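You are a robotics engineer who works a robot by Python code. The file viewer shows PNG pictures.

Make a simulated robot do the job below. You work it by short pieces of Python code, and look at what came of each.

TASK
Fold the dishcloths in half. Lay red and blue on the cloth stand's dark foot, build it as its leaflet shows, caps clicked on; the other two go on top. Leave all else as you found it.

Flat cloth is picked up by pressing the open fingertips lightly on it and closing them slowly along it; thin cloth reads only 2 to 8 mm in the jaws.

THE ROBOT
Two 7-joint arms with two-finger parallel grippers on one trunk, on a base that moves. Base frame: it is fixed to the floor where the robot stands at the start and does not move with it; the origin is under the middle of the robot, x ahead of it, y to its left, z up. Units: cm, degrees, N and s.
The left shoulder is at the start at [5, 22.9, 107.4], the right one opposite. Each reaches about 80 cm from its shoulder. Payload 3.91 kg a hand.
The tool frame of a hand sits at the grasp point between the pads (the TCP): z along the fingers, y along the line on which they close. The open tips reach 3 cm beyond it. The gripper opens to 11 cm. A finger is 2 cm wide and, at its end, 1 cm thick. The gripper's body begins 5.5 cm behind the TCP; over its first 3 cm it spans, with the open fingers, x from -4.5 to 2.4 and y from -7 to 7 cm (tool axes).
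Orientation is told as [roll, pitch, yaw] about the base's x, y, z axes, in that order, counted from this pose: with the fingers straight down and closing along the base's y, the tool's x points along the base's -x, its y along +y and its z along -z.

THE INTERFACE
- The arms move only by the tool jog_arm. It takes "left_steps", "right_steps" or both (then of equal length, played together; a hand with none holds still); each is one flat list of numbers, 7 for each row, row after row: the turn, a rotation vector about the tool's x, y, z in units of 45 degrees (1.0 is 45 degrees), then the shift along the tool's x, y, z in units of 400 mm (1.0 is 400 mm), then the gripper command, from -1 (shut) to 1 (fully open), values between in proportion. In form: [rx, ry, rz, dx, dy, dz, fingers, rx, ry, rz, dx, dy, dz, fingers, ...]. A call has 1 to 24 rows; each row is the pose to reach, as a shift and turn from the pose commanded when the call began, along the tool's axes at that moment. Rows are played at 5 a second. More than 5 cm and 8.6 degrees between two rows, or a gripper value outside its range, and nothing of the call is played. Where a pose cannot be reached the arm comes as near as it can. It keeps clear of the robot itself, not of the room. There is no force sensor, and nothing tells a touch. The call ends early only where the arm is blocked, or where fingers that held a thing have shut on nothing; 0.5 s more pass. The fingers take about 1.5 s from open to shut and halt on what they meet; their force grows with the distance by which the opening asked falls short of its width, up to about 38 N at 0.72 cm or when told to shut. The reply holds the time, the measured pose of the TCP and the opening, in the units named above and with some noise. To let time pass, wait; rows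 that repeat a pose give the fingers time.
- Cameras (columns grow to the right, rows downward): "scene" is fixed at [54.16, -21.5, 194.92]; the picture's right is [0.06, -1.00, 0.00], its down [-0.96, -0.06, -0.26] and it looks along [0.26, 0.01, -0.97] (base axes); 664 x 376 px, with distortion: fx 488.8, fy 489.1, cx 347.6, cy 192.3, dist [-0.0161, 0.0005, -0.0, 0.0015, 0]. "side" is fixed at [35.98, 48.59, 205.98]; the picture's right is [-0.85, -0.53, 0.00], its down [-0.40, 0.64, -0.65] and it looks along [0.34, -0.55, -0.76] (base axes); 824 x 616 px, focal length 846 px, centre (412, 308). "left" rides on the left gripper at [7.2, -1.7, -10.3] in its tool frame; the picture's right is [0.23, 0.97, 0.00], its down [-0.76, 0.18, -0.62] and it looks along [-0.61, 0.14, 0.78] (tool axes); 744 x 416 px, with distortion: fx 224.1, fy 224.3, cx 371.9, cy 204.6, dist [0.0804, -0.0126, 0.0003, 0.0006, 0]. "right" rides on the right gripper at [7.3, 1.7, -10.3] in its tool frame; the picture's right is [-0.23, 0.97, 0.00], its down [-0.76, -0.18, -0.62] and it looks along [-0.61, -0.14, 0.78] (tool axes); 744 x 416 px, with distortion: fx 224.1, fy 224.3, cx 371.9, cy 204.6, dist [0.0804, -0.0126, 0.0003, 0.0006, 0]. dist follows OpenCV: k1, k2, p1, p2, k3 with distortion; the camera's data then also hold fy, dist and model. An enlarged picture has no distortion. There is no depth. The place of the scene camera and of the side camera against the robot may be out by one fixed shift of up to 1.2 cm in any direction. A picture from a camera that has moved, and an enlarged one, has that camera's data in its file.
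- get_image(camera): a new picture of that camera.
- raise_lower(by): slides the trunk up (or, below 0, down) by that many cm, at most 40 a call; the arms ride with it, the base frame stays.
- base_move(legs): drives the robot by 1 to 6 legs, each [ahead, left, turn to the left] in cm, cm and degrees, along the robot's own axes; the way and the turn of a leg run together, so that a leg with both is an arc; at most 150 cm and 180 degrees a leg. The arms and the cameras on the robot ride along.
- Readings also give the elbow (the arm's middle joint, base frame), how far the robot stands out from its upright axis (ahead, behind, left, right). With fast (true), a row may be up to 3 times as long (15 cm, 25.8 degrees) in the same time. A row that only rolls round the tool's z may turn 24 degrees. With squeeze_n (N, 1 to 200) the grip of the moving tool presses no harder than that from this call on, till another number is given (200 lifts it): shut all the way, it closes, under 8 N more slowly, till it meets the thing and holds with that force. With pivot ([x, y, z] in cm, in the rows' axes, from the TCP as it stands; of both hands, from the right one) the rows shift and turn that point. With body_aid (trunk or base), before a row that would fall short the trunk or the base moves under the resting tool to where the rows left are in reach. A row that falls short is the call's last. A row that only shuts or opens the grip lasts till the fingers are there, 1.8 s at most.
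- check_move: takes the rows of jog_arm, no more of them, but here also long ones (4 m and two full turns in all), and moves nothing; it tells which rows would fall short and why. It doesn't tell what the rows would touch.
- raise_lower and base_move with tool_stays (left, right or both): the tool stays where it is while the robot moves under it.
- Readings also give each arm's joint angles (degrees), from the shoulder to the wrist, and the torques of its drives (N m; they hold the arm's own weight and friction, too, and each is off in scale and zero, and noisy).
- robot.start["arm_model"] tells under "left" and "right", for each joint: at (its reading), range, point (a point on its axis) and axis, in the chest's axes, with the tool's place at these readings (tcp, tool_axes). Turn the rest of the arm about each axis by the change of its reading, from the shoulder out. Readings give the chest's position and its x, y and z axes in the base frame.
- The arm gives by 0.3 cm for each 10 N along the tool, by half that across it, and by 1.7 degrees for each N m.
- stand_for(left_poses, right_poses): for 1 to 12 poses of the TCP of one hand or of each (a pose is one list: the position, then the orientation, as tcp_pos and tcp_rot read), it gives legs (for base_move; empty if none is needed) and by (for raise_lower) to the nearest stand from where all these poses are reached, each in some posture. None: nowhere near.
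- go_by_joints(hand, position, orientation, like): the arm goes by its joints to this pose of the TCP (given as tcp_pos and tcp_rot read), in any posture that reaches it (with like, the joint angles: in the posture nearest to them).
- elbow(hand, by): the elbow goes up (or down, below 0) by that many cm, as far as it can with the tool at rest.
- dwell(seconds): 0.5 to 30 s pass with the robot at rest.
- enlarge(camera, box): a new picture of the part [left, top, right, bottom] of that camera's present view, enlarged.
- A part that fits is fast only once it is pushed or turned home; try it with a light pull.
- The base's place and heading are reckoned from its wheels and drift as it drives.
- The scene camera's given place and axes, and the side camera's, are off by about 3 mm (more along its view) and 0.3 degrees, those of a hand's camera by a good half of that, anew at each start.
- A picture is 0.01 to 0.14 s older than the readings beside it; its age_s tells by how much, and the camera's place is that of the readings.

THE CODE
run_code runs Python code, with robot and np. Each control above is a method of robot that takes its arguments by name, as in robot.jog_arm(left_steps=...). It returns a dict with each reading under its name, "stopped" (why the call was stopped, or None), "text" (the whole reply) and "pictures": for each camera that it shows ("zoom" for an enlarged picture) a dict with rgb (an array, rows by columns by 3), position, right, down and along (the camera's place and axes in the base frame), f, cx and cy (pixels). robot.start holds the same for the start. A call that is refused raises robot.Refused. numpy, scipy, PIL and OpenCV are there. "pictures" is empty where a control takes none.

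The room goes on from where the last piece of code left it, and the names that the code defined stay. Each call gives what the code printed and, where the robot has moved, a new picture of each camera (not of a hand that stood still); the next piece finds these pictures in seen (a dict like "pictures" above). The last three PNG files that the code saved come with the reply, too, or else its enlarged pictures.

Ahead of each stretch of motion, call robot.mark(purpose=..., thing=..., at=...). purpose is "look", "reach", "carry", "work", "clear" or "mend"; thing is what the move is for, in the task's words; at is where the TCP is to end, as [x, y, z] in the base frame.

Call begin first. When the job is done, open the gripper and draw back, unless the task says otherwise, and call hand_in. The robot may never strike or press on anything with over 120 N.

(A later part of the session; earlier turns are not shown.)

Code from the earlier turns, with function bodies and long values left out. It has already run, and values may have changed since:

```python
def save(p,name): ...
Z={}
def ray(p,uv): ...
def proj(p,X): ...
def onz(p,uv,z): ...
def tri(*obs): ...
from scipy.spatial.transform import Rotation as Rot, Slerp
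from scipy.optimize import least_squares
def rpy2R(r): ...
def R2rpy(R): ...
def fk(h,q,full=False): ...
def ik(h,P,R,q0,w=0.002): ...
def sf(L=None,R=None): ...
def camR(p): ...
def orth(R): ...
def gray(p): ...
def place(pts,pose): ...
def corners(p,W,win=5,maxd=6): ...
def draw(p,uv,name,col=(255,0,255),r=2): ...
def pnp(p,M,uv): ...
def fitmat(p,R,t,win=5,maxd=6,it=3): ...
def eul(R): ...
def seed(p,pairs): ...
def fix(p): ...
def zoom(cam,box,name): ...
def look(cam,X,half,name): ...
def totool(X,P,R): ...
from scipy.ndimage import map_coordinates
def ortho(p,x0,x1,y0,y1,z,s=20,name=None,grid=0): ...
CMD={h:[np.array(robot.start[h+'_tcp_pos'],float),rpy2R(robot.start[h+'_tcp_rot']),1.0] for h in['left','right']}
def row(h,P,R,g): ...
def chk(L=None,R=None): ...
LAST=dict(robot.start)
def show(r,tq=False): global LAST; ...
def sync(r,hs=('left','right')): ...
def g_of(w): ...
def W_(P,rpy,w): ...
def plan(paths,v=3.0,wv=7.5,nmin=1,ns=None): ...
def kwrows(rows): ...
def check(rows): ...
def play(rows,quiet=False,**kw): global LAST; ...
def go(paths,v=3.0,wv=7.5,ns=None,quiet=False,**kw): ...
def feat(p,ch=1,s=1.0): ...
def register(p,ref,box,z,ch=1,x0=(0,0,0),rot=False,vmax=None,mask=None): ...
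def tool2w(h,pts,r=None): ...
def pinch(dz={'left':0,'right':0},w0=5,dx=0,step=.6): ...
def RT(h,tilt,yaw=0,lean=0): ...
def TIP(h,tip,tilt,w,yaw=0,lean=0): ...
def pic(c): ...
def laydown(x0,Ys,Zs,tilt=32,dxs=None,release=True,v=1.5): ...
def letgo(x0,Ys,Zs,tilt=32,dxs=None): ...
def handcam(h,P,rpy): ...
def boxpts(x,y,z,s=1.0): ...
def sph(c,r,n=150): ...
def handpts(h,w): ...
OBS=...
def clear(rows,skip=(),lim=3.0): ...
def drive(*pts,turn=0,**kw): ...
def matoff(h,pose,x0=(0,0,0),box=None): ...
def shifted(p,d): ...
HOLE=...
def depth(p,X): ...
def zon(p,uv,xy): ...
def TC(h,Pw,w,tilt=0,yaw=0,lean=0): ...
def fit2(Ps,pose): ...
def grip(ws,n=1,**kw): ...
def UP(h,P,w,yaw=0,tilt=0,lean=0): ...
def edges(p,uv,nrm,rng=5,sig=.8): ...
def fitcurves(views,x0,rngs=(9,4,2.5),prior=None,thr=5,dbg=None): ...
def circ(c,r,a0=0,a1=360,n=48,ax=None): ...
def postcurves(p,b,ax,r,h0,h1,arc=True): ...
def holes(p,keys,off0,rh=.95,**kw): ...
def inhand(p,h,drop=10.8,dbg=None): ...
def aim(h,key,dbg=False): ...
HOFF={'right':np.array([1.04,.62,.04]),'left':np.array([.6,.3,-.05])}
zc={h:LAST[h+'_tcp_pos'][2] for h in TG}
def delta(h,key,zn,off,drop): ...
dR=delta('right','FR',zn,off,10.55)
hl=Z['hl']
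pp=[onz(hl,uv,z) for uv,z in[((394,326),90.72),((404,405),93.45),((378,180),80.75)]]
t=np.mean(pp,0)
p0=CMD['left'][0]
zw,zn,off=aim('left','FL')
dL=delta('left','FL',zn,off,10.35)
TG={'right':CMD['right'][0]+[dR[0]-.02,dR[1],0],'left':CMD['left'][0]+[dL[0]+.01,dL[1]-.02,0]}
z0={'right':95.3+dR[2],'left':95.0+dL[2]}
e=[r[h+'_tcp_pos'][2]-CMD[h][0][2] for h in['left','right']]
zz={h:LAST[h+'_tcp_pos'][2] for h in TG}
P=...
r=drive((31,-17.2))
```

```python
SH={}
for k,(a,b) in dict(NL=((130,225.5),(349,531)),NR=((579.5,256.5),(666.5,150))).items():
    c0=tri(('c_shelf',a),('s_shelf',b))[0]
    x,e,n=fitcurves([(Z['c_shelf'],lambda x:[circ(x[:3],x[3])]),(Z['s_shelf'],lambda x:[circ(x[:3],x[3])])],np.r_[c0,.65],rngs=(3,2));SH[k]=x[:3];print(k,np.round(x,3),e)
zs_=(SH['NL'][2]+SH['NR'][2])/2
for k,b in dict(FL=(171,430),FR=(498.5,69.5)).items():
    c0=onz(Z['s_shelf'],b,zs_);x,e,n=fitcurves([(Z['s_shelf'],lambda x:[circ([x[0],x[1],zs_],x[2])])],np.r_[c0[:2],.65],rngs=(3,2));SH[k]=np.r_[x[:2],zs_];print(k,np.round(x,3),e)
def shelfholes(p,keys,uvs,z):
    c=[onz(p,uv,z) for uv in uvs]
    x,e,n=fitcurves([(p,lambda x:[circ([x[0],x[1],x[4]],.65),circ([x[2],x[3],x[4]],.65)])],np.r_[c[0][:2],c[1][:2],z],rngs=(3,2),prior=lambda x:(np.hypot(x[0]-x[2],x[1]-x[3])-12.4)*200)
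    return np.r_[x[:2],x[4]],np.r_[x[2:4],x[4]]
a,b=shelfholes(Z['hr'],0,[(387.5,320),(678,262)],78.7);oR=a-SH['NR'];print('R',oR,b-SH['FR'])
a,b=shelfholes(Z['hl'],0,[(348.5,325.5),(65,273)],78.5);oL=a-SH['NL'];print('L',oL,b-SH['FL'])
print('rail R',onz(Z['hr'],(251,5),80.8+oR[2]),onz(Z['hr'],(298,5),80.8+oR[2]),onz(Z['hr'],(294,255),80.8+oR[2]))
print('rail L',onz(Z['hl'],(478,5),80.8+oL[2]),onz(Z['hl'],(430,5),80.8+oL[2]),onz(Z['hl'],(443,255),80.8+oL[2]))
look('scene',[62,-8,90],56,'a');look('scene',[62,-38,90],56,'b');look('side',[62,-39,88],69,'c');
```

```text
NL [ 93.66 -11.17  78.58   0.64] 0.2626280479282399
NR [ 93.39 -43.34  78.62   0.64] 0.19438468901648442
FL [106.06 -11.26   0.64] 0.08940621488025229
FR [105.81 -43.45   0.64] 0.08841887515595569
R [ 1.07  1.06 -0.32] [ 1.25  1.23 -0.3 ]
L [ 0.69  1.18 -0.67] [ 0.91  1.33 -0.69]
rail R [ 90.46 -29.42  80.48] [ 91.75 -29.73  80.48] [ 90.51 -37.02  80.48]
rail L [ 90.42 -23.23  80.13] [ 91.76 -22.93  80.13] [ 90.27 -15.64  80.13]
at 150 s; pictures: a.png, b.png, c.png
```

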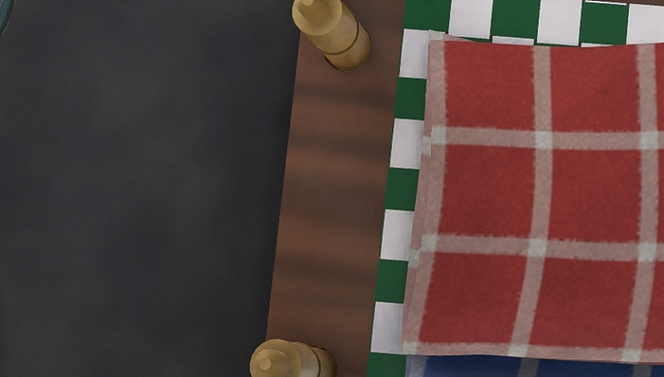

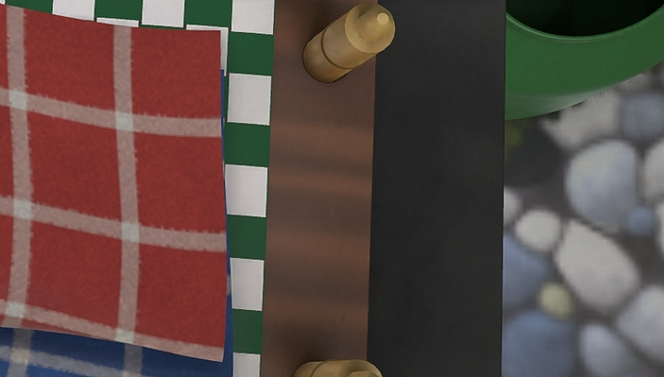

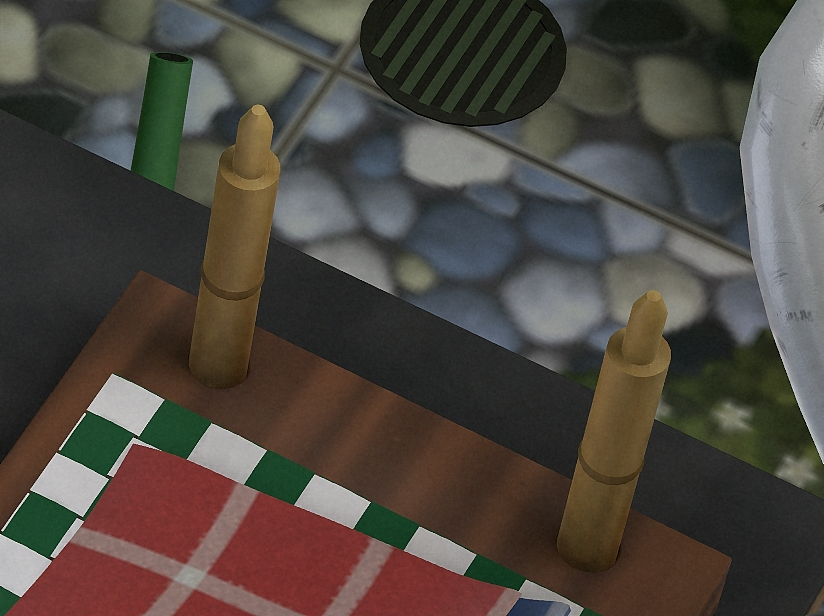

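```python
def matz(p,q,box):
    xs=np.arange(box[0],box[1],.1);ys=np.arange(box[2],box[3],.1);X,Y=np.meshgrid(xs,ys,indexing='ij');best=[]
    A=feat(p,0,1);B=feat(q,0,1)
    for z in np.arange(78.3,79.1,.02):
        Wp=np.stack([X.ravel(),Y.ravel(),np.full(X.size,z)],1);u=proj(p,Wp);v=proj(q,Wp)
        best.append((np.corrcoef(map_coordinates(A,u.T[::-1],order=1),map_coordinates(B,v.T[::-1],order=1))[0,1],z))
    return max(best)
zm=matz(Z['c_shelf'],Z['s_shelf'],(93,102,-40,-15));print(zm)
print('R',register(Z['hr'],Z['s_shelf'],(92.5,106,-41,-29),zm[1],ch=0,x0=(1,1.2,.1)),register(Z['hr'],Z['s_shelf'],(92.5,106,-41,-29),zm[1],ch=0,x0=(1,1.2,.1),rot=True))
print('L',register(Z['hl'],Z['s_shelf'],(92.5,106,-25,-13.8),zm[1],ch=0,x0=(.8,.9,-.1)),register(Z['hl'],Z['s_shelf'],(92.5,106,-25,-13.8),zm[1],ch=0,x0=(.8,.9,-.1),rot=True))
print('FR tip',tri(('b',(383,18)),('c',(258,109))),'shoulder',tri(('b',(370,29)),('c',(249,165))))
look('scene',[61.7,-23,93.4],102,'tips');
```

```text
(np.float64(0.9849837245376859), np.float64(78.71999999999991))
R (array([ 0.88,  1.31, -0.  ,  0.  ,  0.  ,  0.  ]), 0.2695496873137903) (array([ 0.74,  1.1 , -0.05,  0.19, -0.22,  0.87]), 0.151698499938485)
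L (array([ 0.69,  0.94, -0.36,  0.  ,  0.  ,  0.  ]), 0.30661295144677364) (array([ 0.89,  0.65, -0.28,  0.38,  0.41,  0.96]), 0.1976682315155528)
FR tip (array([ 67.73, -39.14,  93.33]), [0.03, 0.03]) shoulder (array([ 67.68, -39.13,  90.77]), [0.01, 0.01])
at 150 s; pictures: tips.png
```

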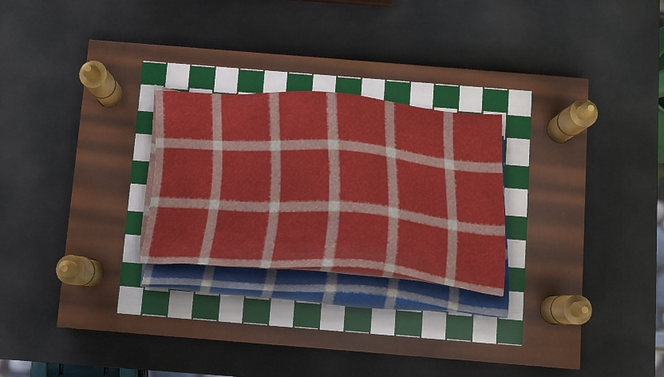

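```python
rR=[onz(Z['hr'],uv,80.85) for uv in[(251,5),(298,5),(294,255)]];rL=[onz(Z['hl'],uv,80.5) for uv in[(478,5),(430,5),(443,255)]];print(rR,rL)
print('tips',{k:onz(Z['tips'],uv,93.38)-HOLE[k] for k,uv in dict(FL=(89,71),NL=(65,268),FR=(590,109),NR=(583,311)).items()})
xR=rR[2][0]+.62-.07;xL=rL[2][0]+.62-.1;print(xR,xL)
yL=-16.45+.9;yR=-38.1+1.2
P={'left':[TIP('left',[xL,yL,82.2],0,3.2),TIP('left',[xL,yL,78.6],0,3.2)],'right':[TIP('right',[xR,yR,82.6],0,3.2),TIP('right',[xR,yR,79.08],0,3.2)]}
print(clear(plan(P,v=1),skip=['shelf','post1','post2','post3','post4']))
robot.mark(purpose='reach',thing='shelf of the cloth stand',at=[float(xR),yR,82.1])
r=go(P,ns=[3,4])
zoom('right',[290,70,480,200],'hr');zoom('left',[270,70,460,200],'hl');
```

```text
[array([ 90.45, -29.43,  80.85]), array([ 91.71, -29.73,  80.85]), array([ 90.5 , -36.85,  80.85])] [array([ 90.41, -23.23,  80.5 ]), array([ 91.71, -22.92,  80.5 ]), array([ 90.26, -15.8 ,  80.5 ])]
tips {'FL': array([-0.11, -0.14, 12.32]), 'NL': array([ 0.02, -0.03, 12.3 ]), 'FR': array([-0.02,  0.06, 12.3 ]), 'NR': array([-0.04,  0.12, 12.32])}
91.05218916035113 90.77851980185349
{'left:ledge': np.float64(1.2), 'right:ledge': np.float64(0.9)}
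t 152.4 stopped None base [31.02, -17.51, 1.5] chest [30.94, -17.31, 107.59]
  left [90.78, -15.57, 81.64] [0.0, -0.1, 89.8] w 3.3 err [ 0.   -0.02  0.04] elb [65.99, 0.41, 106.29] 
      q [88.9, -7.8, -111.5, 31.8, -72.3, 78.1, -53.7] tq [12.69, -0.26, 2.12, -1.49, 0.2, 0.13, 0.08]
  right [91.07, -36.87, 82.14] [-0.1, 0.0, -90.3] w 3.27 err [0.02 0.03 0.06] elb [64.99, -51.58, 103.1] 
      q [80.5, 26.9, -84.3, 59.0, -97.9, 86.9, -56.4] tq [17.21, -0.63, 5.75, 1.9, 0.13, -0.04, -0.1]
at 152 s; pictures: scene, right, left, side, hr.png, hl.png
```

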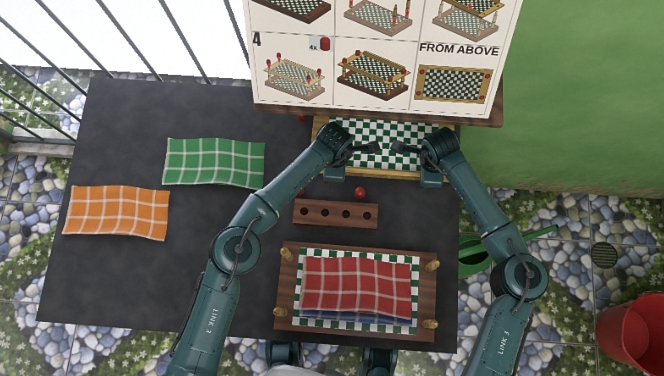

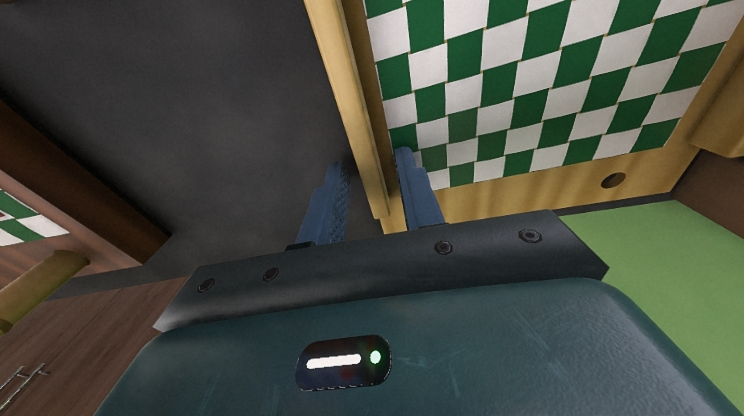

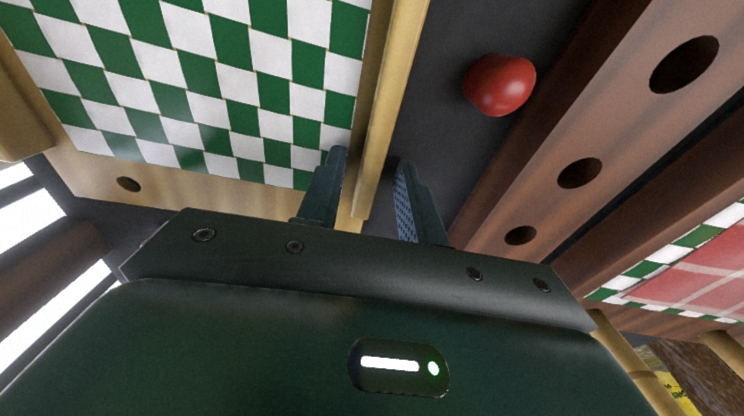

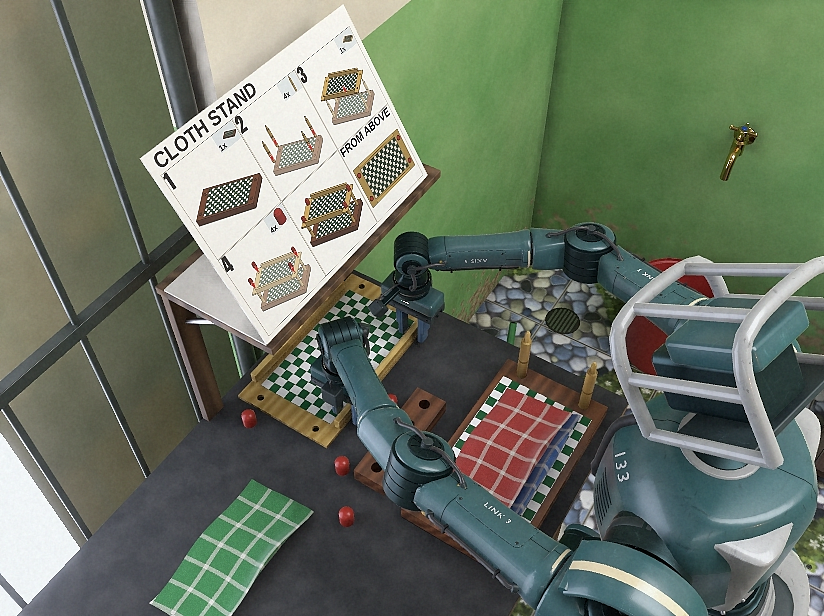

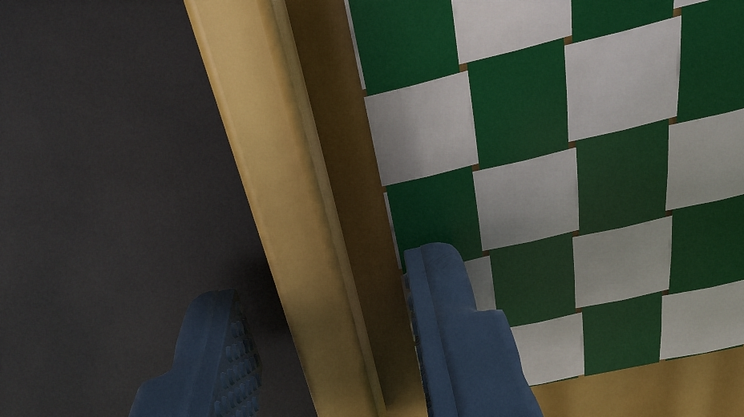

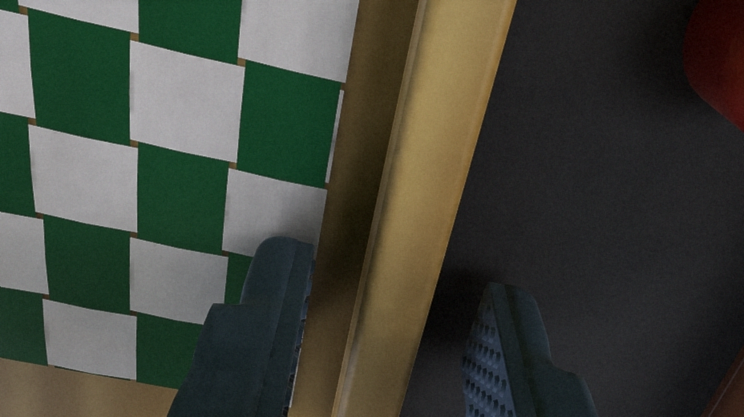

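```python
robot.mark(purpose='carry',thing='shelf of the cloth stand',at=[53,-32.9,94.2])
r=grip({'left':0,'right':0})
G0={h:CMD[h][0].copy() for h in['left','right']}
if min(r['left_gripper_width'],r['right_gripper_width'])>.7:
    r=go({h:[UP(h,G0[h]+[-.8,0,3.8],0)] for h in G0},ns=[5])
    look('side',[99,-27,82],125,'ss');zoom('right',[340,0,744,226],'hr');zoom('left',[0,0,404,226],'hl');
```

```text
t 153.4 stopped None base [31.02, -17.51, 1.5] chest [30.95, -17.32, 107.59]
  left [90.82, -15.55, 81.66] [0.1, -0.1, 90.2] w 1.16 err [ 0.04 -0.    0.06] elb [65.9, 0.29, 106.19] 
      q [88.8, -8.0, -111.4, 31.2, -72.2, 78.3, -53.6] tq [12.36, -0.93, 1.83, -1.39, 0.1, 0.35, -0.05]
  right [91.07, -36.88, 82.14] [0.0, 0.0, -89.7] w 1.16 err [0.02 0.02 0.06] elb [65.01, -51.71, 103.09] 
      q [80.5, 26.9, -84.3, 59.1, -98.0, 86.9, -56.9] tq [16.75, -0.52, 6.08, 1.85, 0.19, -0.14, -0.13]
t 154.8 stopped None base [31.02, -17.51, 1.5] chest [30.97, -17.32, 107.59]
  left [89.99, -15.58, 85.41] [0.5, -0.1, 90.3] w 1.16 err [ 0.01 -0.03  0.01] elb [66.18, 2.1, 108.89] 
      q [93.7, -4.6, -110.1, 39.2, -71.3, 80.6, -49.6] tq [12.91, -0.94, 2.57, -1.73, 0.04, 0.26, -0.18]
  right [90.25, -36.91, 85.94] [-0.2, -0.1, -89.6] w 1.16 err [-0.   -0.01  0.06] elb [64.69, -52.69, 104.71] 
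      q [83.7, 29.1, -83.3, 63.7, -96.5, 91.0, -54.7] tq [18.14, -0.19, 6.67, 1.22, 0.01, -0.24, -0.02]
at 155 s; pictures: scene, right, left, side, ss.png, hr.png, hl.png
```

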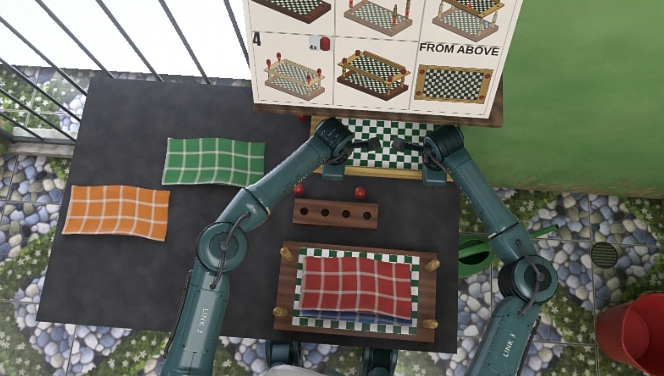

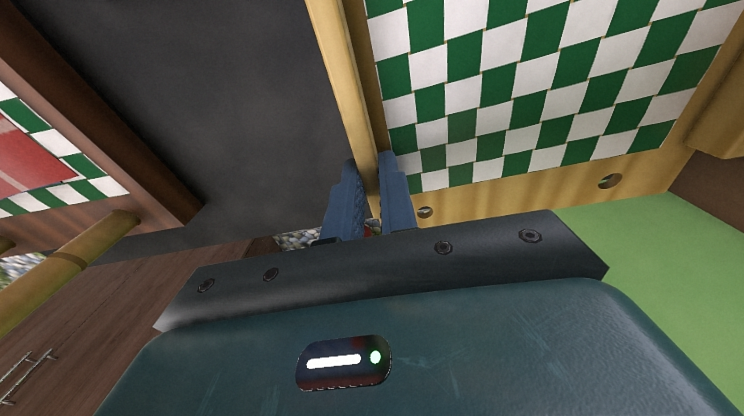

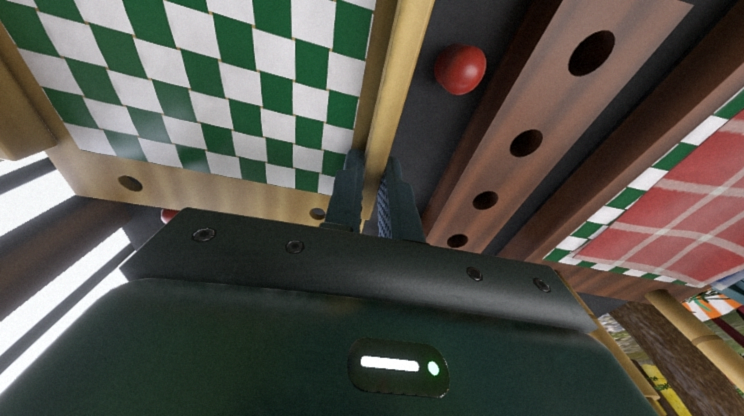

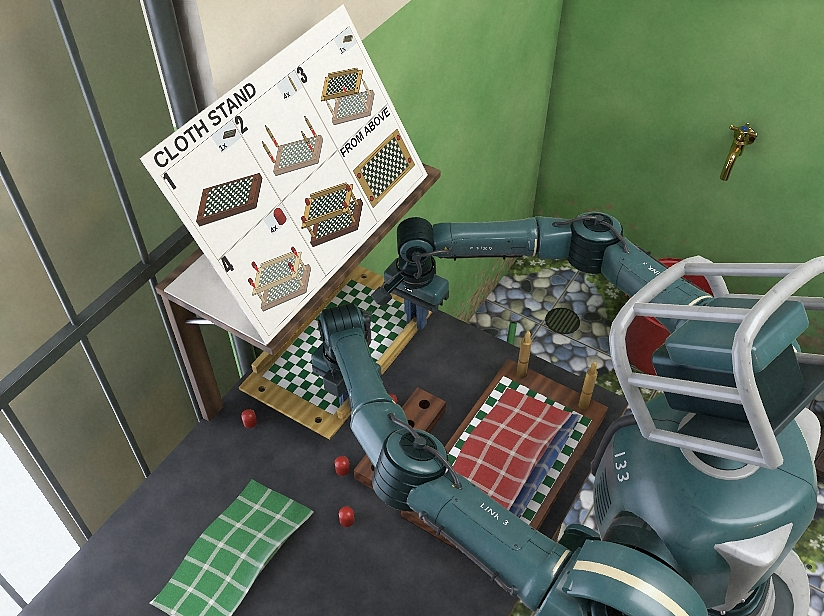

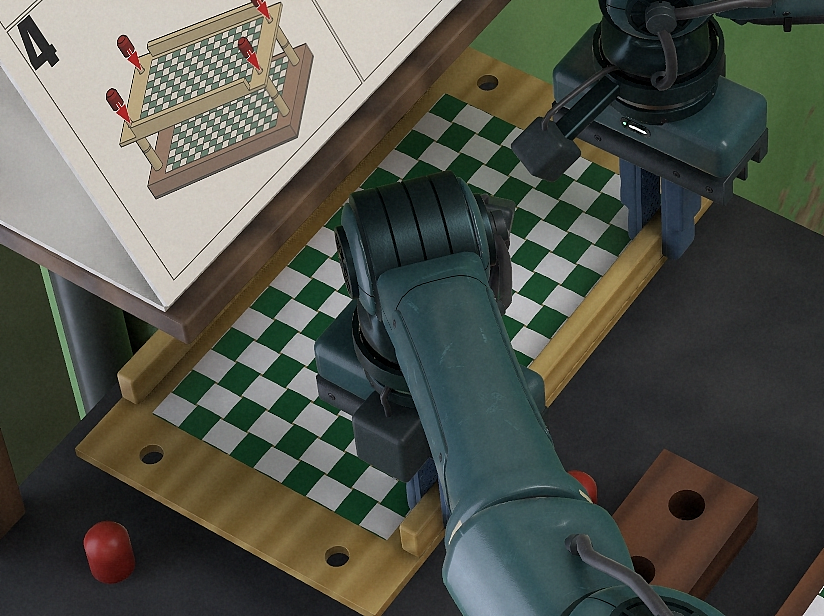

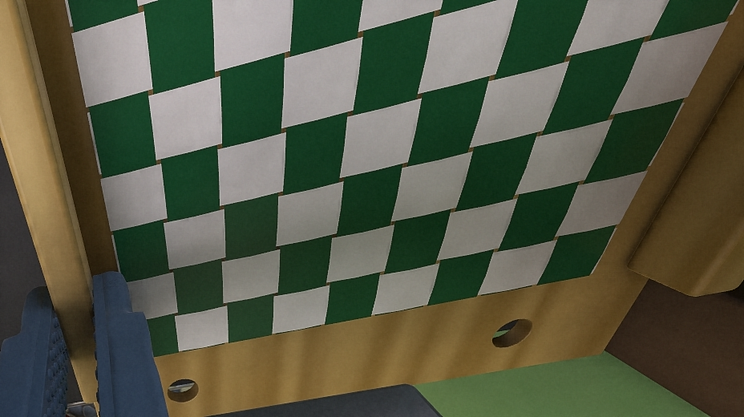

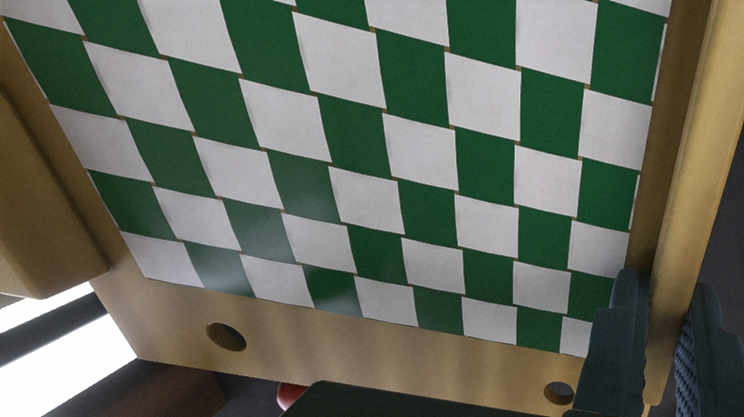

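```python
for k in['post1','post2','post3','post4','shelf','capA_']: OBS.pop(k,None)
for k,c in HOLE.items(): OBS['post'+k]=((c[0]-.4,c[0]+1.9),(c[1]-.6,c[1]+1.8),(77,93.7))
OBS['ledge']=((91.6,125),(-50,-1.5),(112,150))
D=[(-6.5,0,6.0),(-12,1.2,13),(-17,4.0,18)]
P={h:[UP(h,G0[h]+d,0) for d in D] for h in G0}
fut={h:[UP(h,G0[h]+d,0) for d in[(-31.5,4.3,18),(-31.5,4.3,12)]] for h in G0}
print(clear(plan(P,v=2)),check(plan({h:P[h]+fut[h] for h in G0},v=2.5)))
r=go(P,v=[1.6,2.2,2.2])
```

```text
{'left:ledge': np.float64(2.4), 'right:ledge': np.float64(1.9)} every row is in reach
t 157.9 stopped None base [31.02, -17.51, 1.5] chest [30.99, -17.31, 107.56]
  left [73.82, -11.49, 99.59] [0.2, 0.3, 90.6] w 1.16 err [ 0.04  0.06 -0.01] elb [61.49, 15.91, 120.91] 
      q [117.8, 21.5, -104.3, 96.7, -64.5, 83.8, -20.3] tq [9.31, -1.52, 4.57, -1.53, 0.58, 0.22, -0.35]
  right [74.03, -32.95, 100.15] [-0.2, -0.5, -89.5] w 1.16 err [-0.02 -0.05  0.07] elb [60.69, -58.89, 112.59] 
      q [101.3, 42.3, -82.8, 105.9, -77.7, 102.4, -23.8] tq [14.01, -1.27, 8.12, -1.57, -0.14, -0.73, 0.04]
at 158 s; pictures: scene, right, left, side
```

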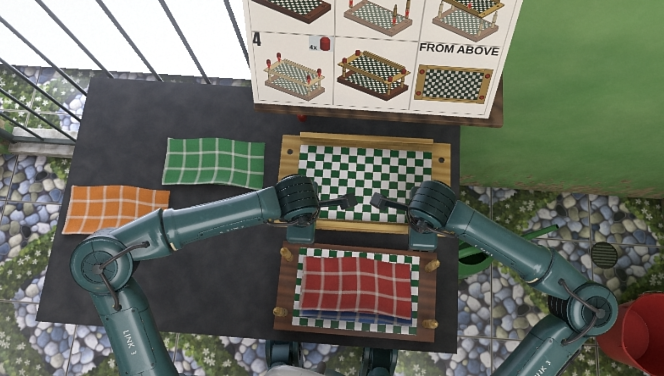

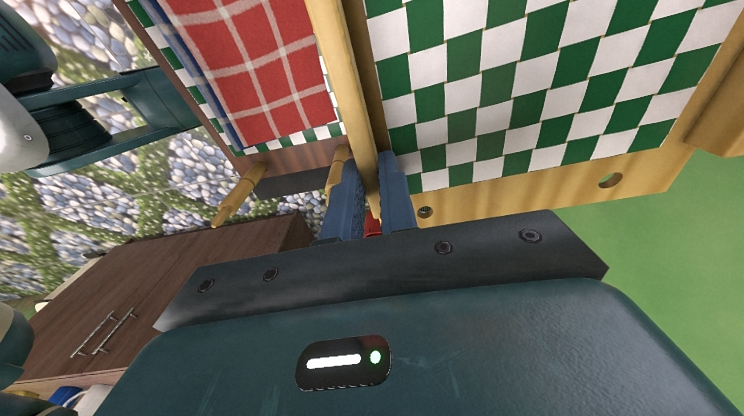

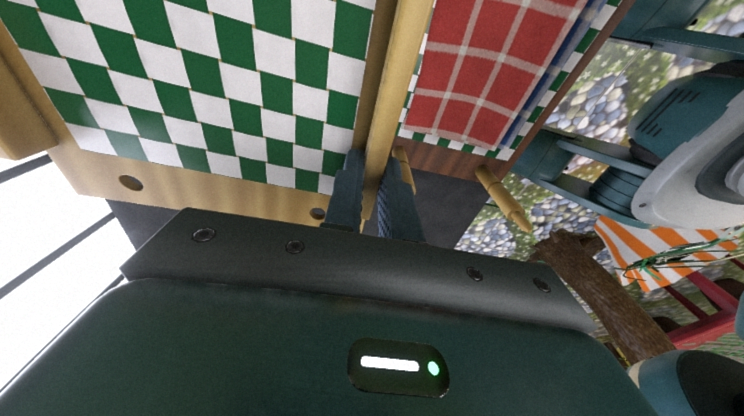

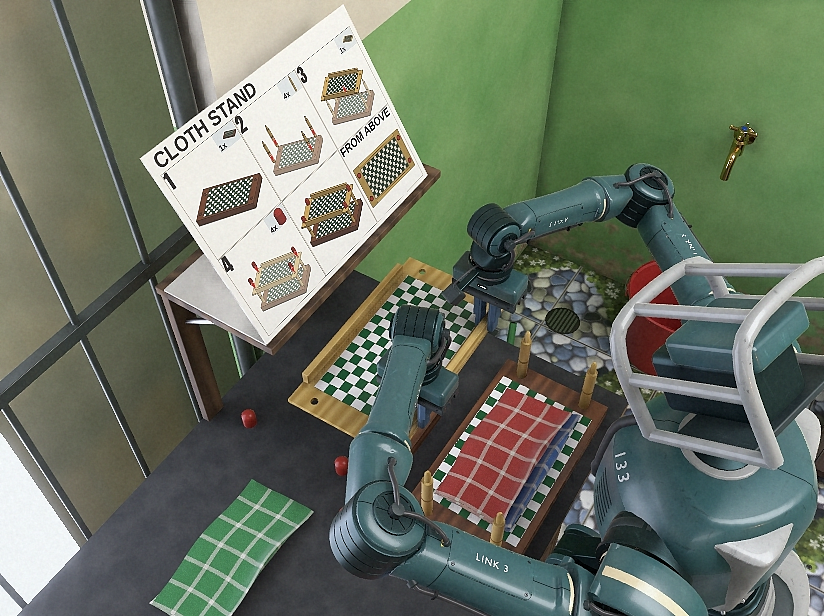

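```python
sc=np.mean([SH[k] for k in SH],0);sy=np.degrees(np.arctan2(-(SH['NL']+SH['FL']-SH['NR']-SH['FR'])[0],(SH['NL']+SH['FL']-SH['NR']-SH['FR'])[1]));print(sc,sy)
RS=Rot.from_euler('z',sy,degrees=True).as_matrix();sc[2]=78.72
gx,gy=np.meshgrid((np.arange(8)-3.5)*1.75,(np.arange(15)-7)*1.75,indexing='ij');CS0=np.stack([gx.ravel(),gy.ravel(),0*gx.ravel()],1)
uv,ok=corners(Z['s_shelf'],CS0@RS.T+sc,8,9);CS=np.array([(onz(Z['s_shelf'],u,78.72)-sc)@RS for u in uv])[ok];print(ok.sum(),(CS-CS0[ok]).mean(0),(CS-CS0[ok]).std(0))
SHL={k:(SH[k]-sc)@RS for k in SH};print(SHL)
def shelfpose(Ps,x0,maxd=(12,5,3),win=None):
    x=np.array(x0,float)
    def pts(x,M): return M@Rot.from_euler('xyz',x[3:],degrees=True).as_matrix().T+x[:3]
    for md in maxd:
        obs=[]
        for p in Ps:
            cell=np.linalg.norm(proj(p,x[:3]+[1.75,0,0])-proj(p,x[:3]))
            obs.append((p,)+corners(p,pts(x,CS),int(max(4,min(9,cell*.3))),md))
        s=least_squares(lambda x:np.concatenate([(proj(p,pts(x,CS[ok]))-uv[ok]).ravel() for p,uv,ok in obs]),x,loss='cauchy',f_scale=.5);x=s.x
    print('n',[int(o[2].sum()) for o in obs],'res',round(float(np.median(abs(s.fun))),2))
    return x,{k:pts(x,SHL[k]) for k in SHL}
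g=np.r_[sc+[-17.1,4,17.85],0,1,sy]
a=look('scene',g[:3],105,'a');b=look('side',g[:3],125,'b')
x,Hs=shelfpose([a,b],g);print(x,Hs)
```

```text
[ 99.73 -27.3   78.6 ] -0.45642631771403325
120 [-0.    0.01  0.  ] [0.01 0.01 0.  ]
{'NL': array([-6.2 , 16.08, -0.14]), 'NR': array([ -6.21, -16.08,  -0.1 ]), 'FL': array([ 6.2 , 16.1 , -0.12]), 'FR': array([  6.21, -16.1 ,  -0.12])}
n [85, 50] res 0.21
[ 82.59 -22.94  96.53  -0.53   0.47   0.16] {'NL': array([76.34, -6.87, 96.29]), 'NR': array([ 76.42, -39.03,  96.64]), 'FL': array([88.74, -6.82, 96.21]), 'FR': array([ 88.85, -39.02,  96.51])}
at 158 s; pictures: a.png, b.png
```

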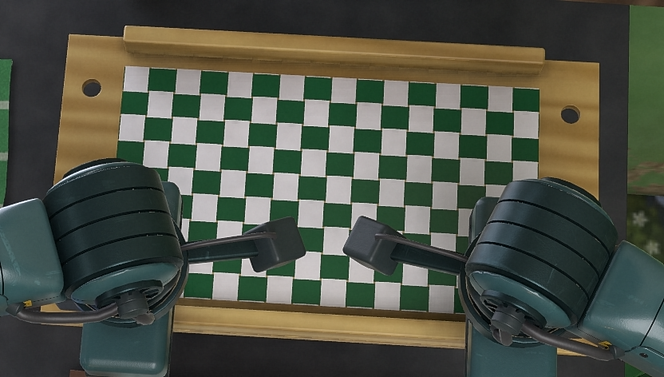

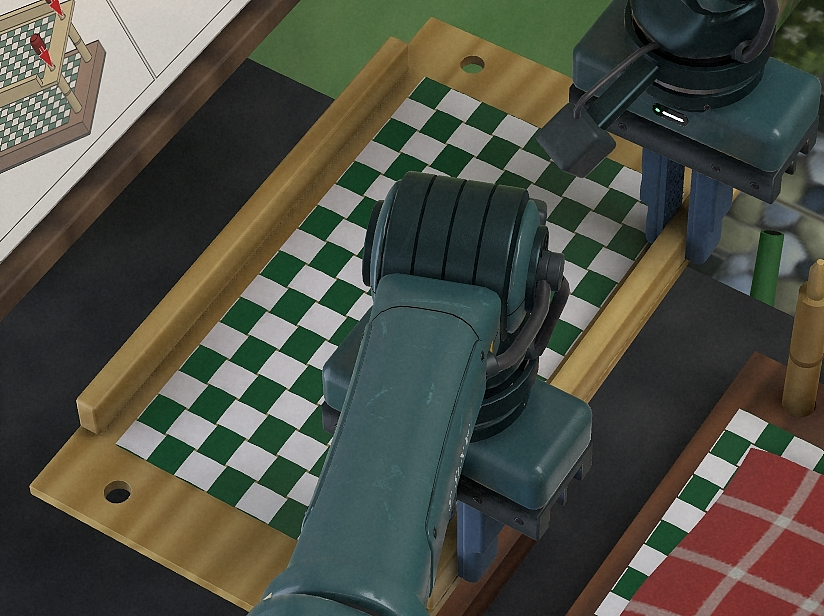

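```python
TIPS={k:onz(Z['tips'],uv,93.38) for k,uv in dict(FL=(89,71),NL=(65,268),FR=(590,109),NR=(583,311)).items()}
TC_=np.mean(list(TIPS.values()),0);d=TIPS['NL']+TIPS['FL']-TIPS['NR']-TIPS['FR'];TY=np.degrees(np.arctan2(-d[0],d[1]));print(TC_,TY)
def rigid(c,dR,dt): return {h:(dR@(CMD[h][0]-c)+c+dt,dR@CMD[h][1],CMD[h][2]) for h in['left','right']}
robot.mark(purpose='carry',thing='shelf of the cloth stand',at=[53,-32.9,94.2])
keep={h:(CMD[h][0].copy(),CMD[h][1].copy()) for h in CMD};b0=np.array(LAST['robot x, y, heading'])
r=drive((24.5,-17.5))
b1=np.array(r['robot x, y, heading']);mv=np.r_[b1[:2]-b0[:2],0]
a=look('scene',x[:3]+mv,105,'a');b=look('side',x[:3]+mv,125,'b')
x,Hs=shelfpose([a,b],np.r_[x[:3]+mv,x[3:]]);print(x)
```

```text
[ 61.67 -22.94  93.38] -0.7903002111244525
t 159.1 stopped None base [24.68, -17.42, 1.3] chest [24.54, -17.33, 107.55]
  left [67.39, -11.52, 99.63] [0.2, 0.2, 90.6] w 1.16 err [0. 0. 0.] elb [55.13, 15.89, 120.88] 
      q [117.7, 21.5, -104.3, 96.6, -64.5, 83.9, -20.3] tq [9.64, -0.96, 4.4, -0.94, 0.44, -0.08, -0.29]
  right [67.6, -32.95, 100.14] [-0.2, -0.4, -89.5] w 1.16 err [0. 0. 0.] elb [54.3, -58.9, 112.59] 
      q [101.3, 42.3, -82.7, 105.8, -77.7, 102.3, -23.8] tq [14.13, -2.01, 8.34, -0.75, -0.38, -0.74, 0.14]
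n [84, 58] res 0.25
[ 76.23 -22.94  96.47  -0.37   0.62   0.15]
at 159 s; pictures: scene, right, left, side, a.png, b.png
```

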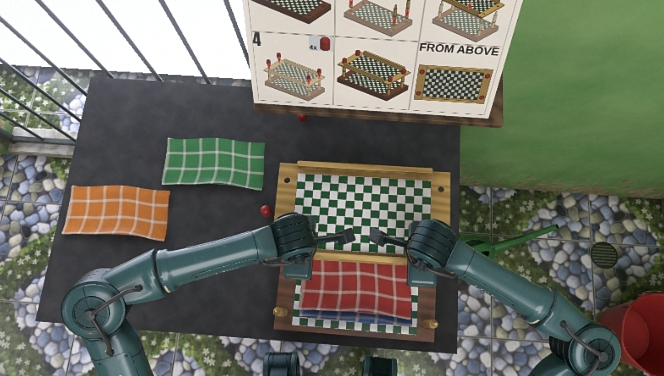

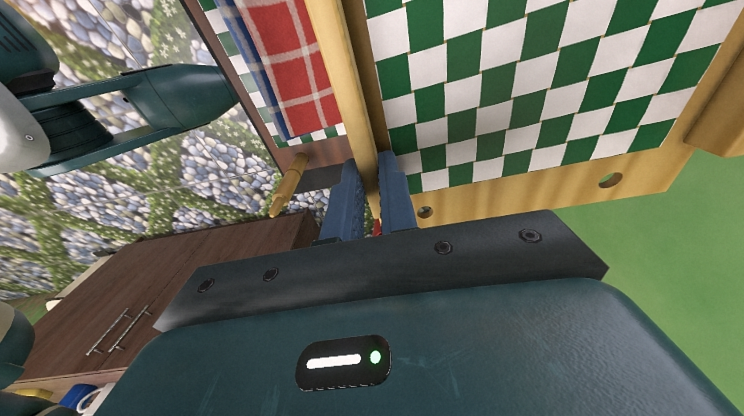

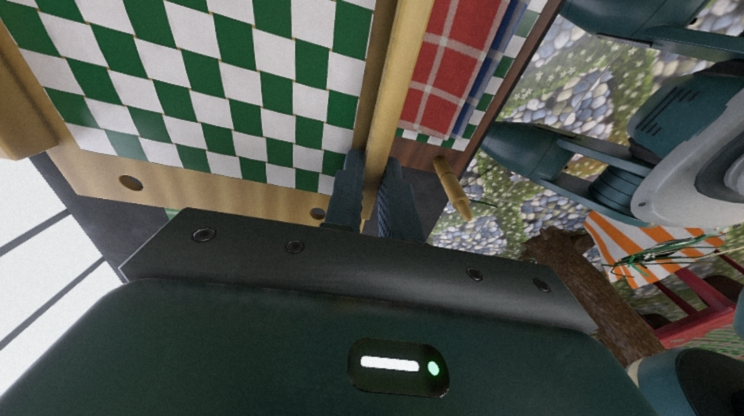

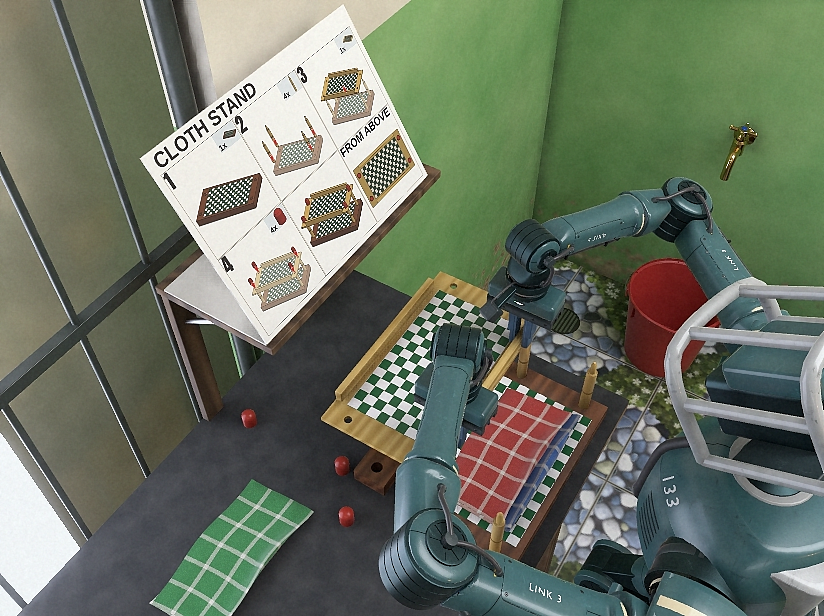

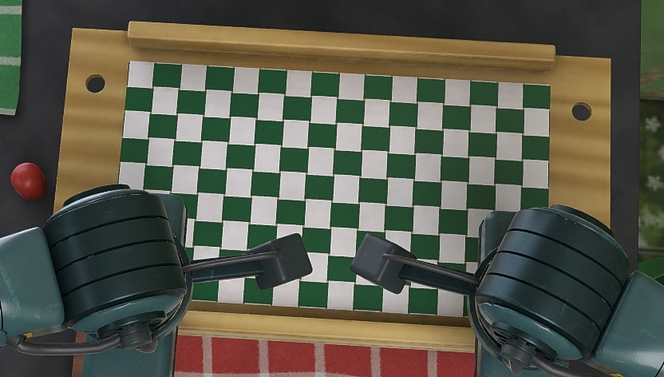

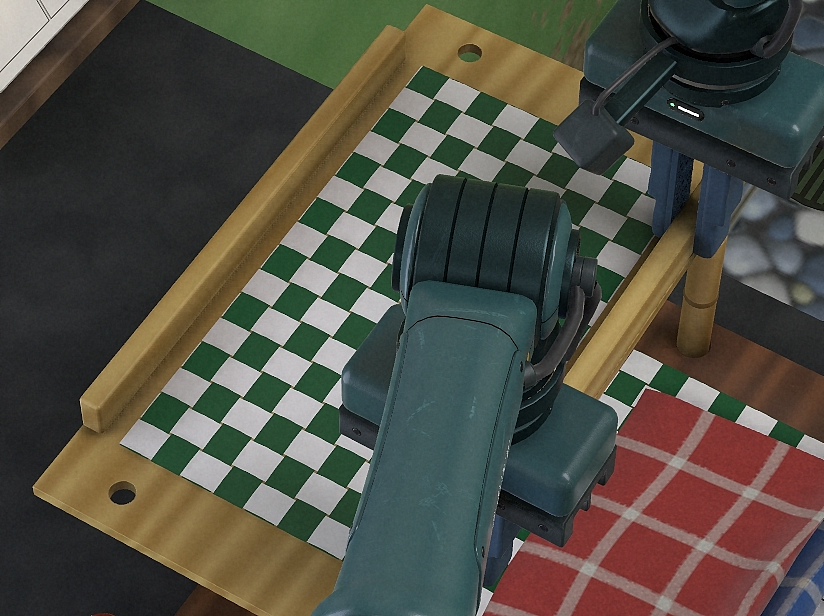

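```python
def toward(x,z):
    dR=Rot.from_euler('z',TY,degrees=True).as_matrix()@Rot.from_euler('xyz',x[3:],degrees=True).as_matrix().T
    return rigid(x[:3]+[.8,.9,.1],dR,np.r_[TC_[:2],z]-x[:3])
robot.mark(purpose='carry',thing='shelf of the cloth stand',at=[53,-32.9,94.2])
w=toward(x,95.5)
r=go({h:[w[h]] for h in w},v=1.9)
g=np.r_[TC_[:2],95.5,0,0,TY]
a=look('scene',g[:3],105,'a');b=look('side',g[:3],125,'b')
x,Hs=shelfpose([a,b],g);print(x);print({k:Hs[k]-TIPS[k] for k in Hs})
```

```text
t 161.2 stopped None base [24.64, -17.42, 1.3] chest [24.53, -17.34, 107.64]
  left [52.94, -11.36, 98.64] [-0.2, 0.1, 89.8] w 1.16 err [-0.02  0.03  0.02] elb [52.61, 18.22, 123.4] 
      q [124.1, 26.2, -100.3, 126.6, -62.0, 77.0, 2.8] tq [7.41, -0.96, 3.9, -2.5, 0.14, 0.17, -0.15]
  right [52.75, -32.84, 98.99] [0.4, 0.0, -90.4] w 1.16 err [-0.07 -0.02 -0.01] elb [51.1, -62.42, 112.7] 
      q [102.6, 50.8, -77.5, 137.5, -68.3, 98.8, 1.0] tq [9.27, -2.04, 5.98, -1.76, -0.05, -0.19, -0.1]
n [106, 66] res 0.19
[ 61.54 -22.72  95.42  -0.24   0.06  -0.84]
{'NL': array([-0.17,  0.24,  1.84]), 'NR': array([-0.14,  0.13,  2.02]), 'FL': array([-0.05,  0.36,  1.85]), 'FR': array([-0.14,  0.15,  1.98])}
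at 161 s; pictures: scene, right, left, side, a.png, b.png
```

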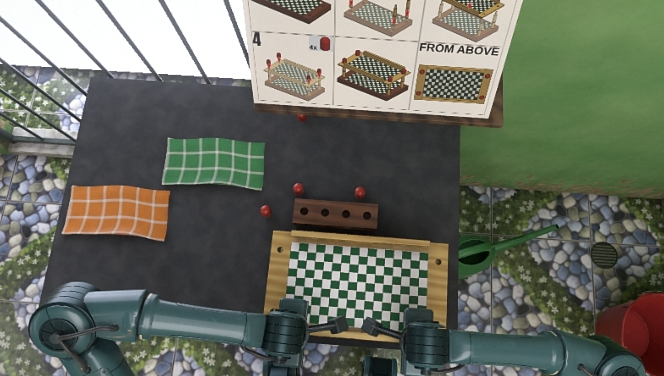

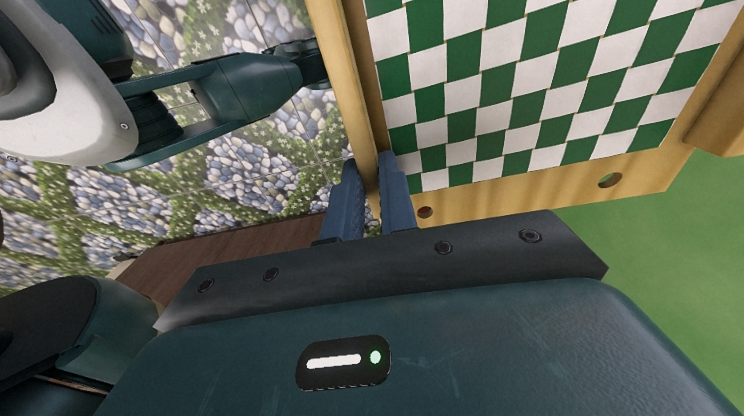

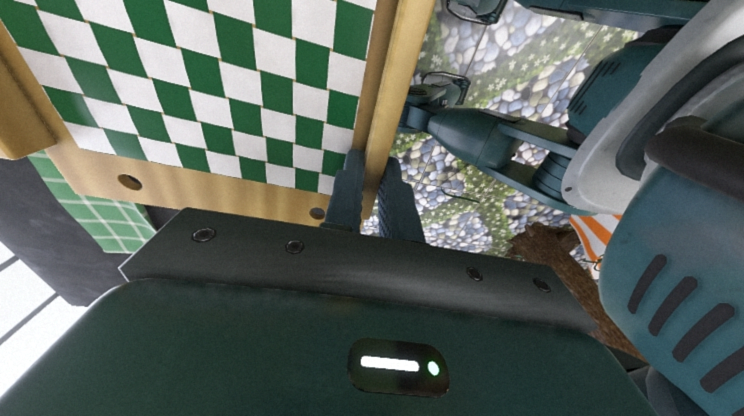

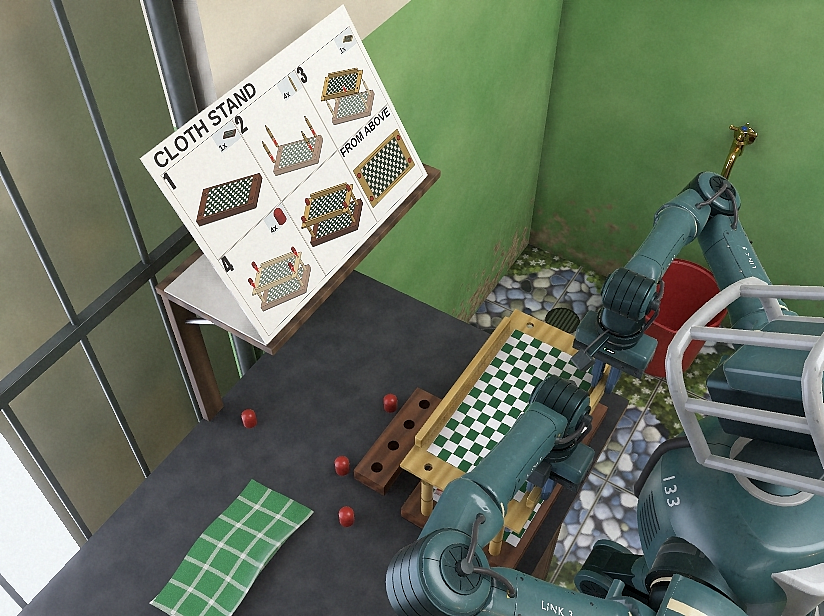

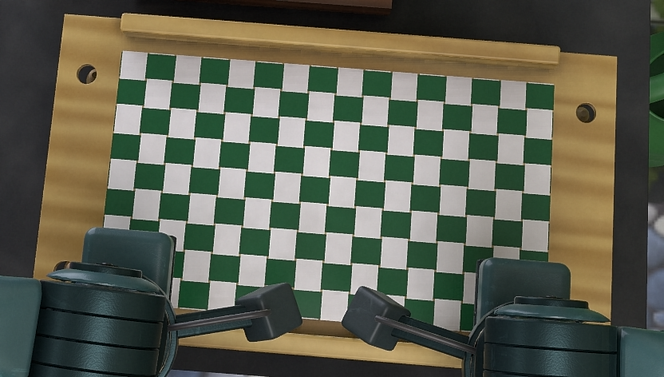

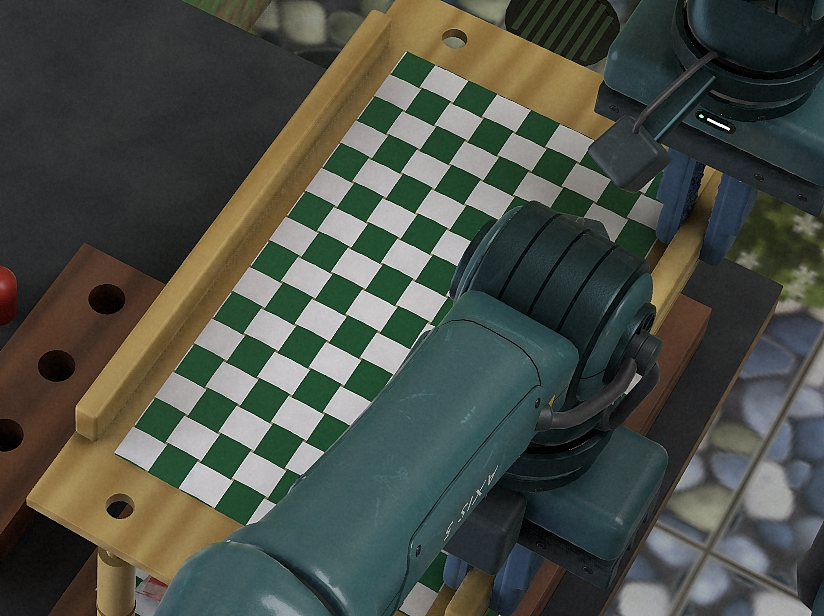

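```python
robot.mark(purpose='carry',thing='shelf of the cloth stand',at=[52.9,-33.05,95.2])
w1=toward(x,94.8);w2=toward(x,93.5)
r=go({h:[w1[h],w2[h]] for h in w1},ns=[2,4])
g=np.r_[TC_[:2],93.5,0,0,TY]
a=look('scene',g[:3],105,'a');b=look('side',g[:3],125,'b')
x,Hs=shelfpose([a,b],g);print(x);print({k:Hs[k]-TIPS[k] for k in Hs})
```

```text
t 162.6 stopped None base [24.64, -17.42, 1.3] chest [24.54, -17.34, 107.49]
  left [53.1, -11.61, 96.7] [-0.1, -0.1, 89.7] w 1.16 err [ 0.02  0.01 -0.04] elb [53.28, 17.61, 122.61] 
      q [122.3, 25.0, -102.1, 127.0, -64.8, 75.2, 3.9] tq [7.73, -0.22, 3.65, -1.73, -0.09, 0.19, -0.17]
  right [52.91, -33.13, 97.01] [0.2, 0.1, -90.3] w 1.16 err [-0.04 -0.07 -0.01] elb [50.79, -62.9, 111.91] 
      q [101.3, 52.1, -80.5, 138.7, -71.7, 96.6, 0.0] tq [9.51, -2.25, 5.82, -1.13, -0.13, -0.22, -0.12]
n [106, 64] res 0.22
[ 61.74 -22.99  93.49  -0.05   0.31  -0.89]
{'NL': array([ 0.03, -0.03, -0.01]), 'NR': array([ 0.04, -0.13,  0.06]), 'FL': array([ 0.16,  0.08, -0.05]), 'FR': array([ 0.04, -0.13, -0.03])}
at 163 s; pictures: scene, right, left, side, a.png, b.png
```

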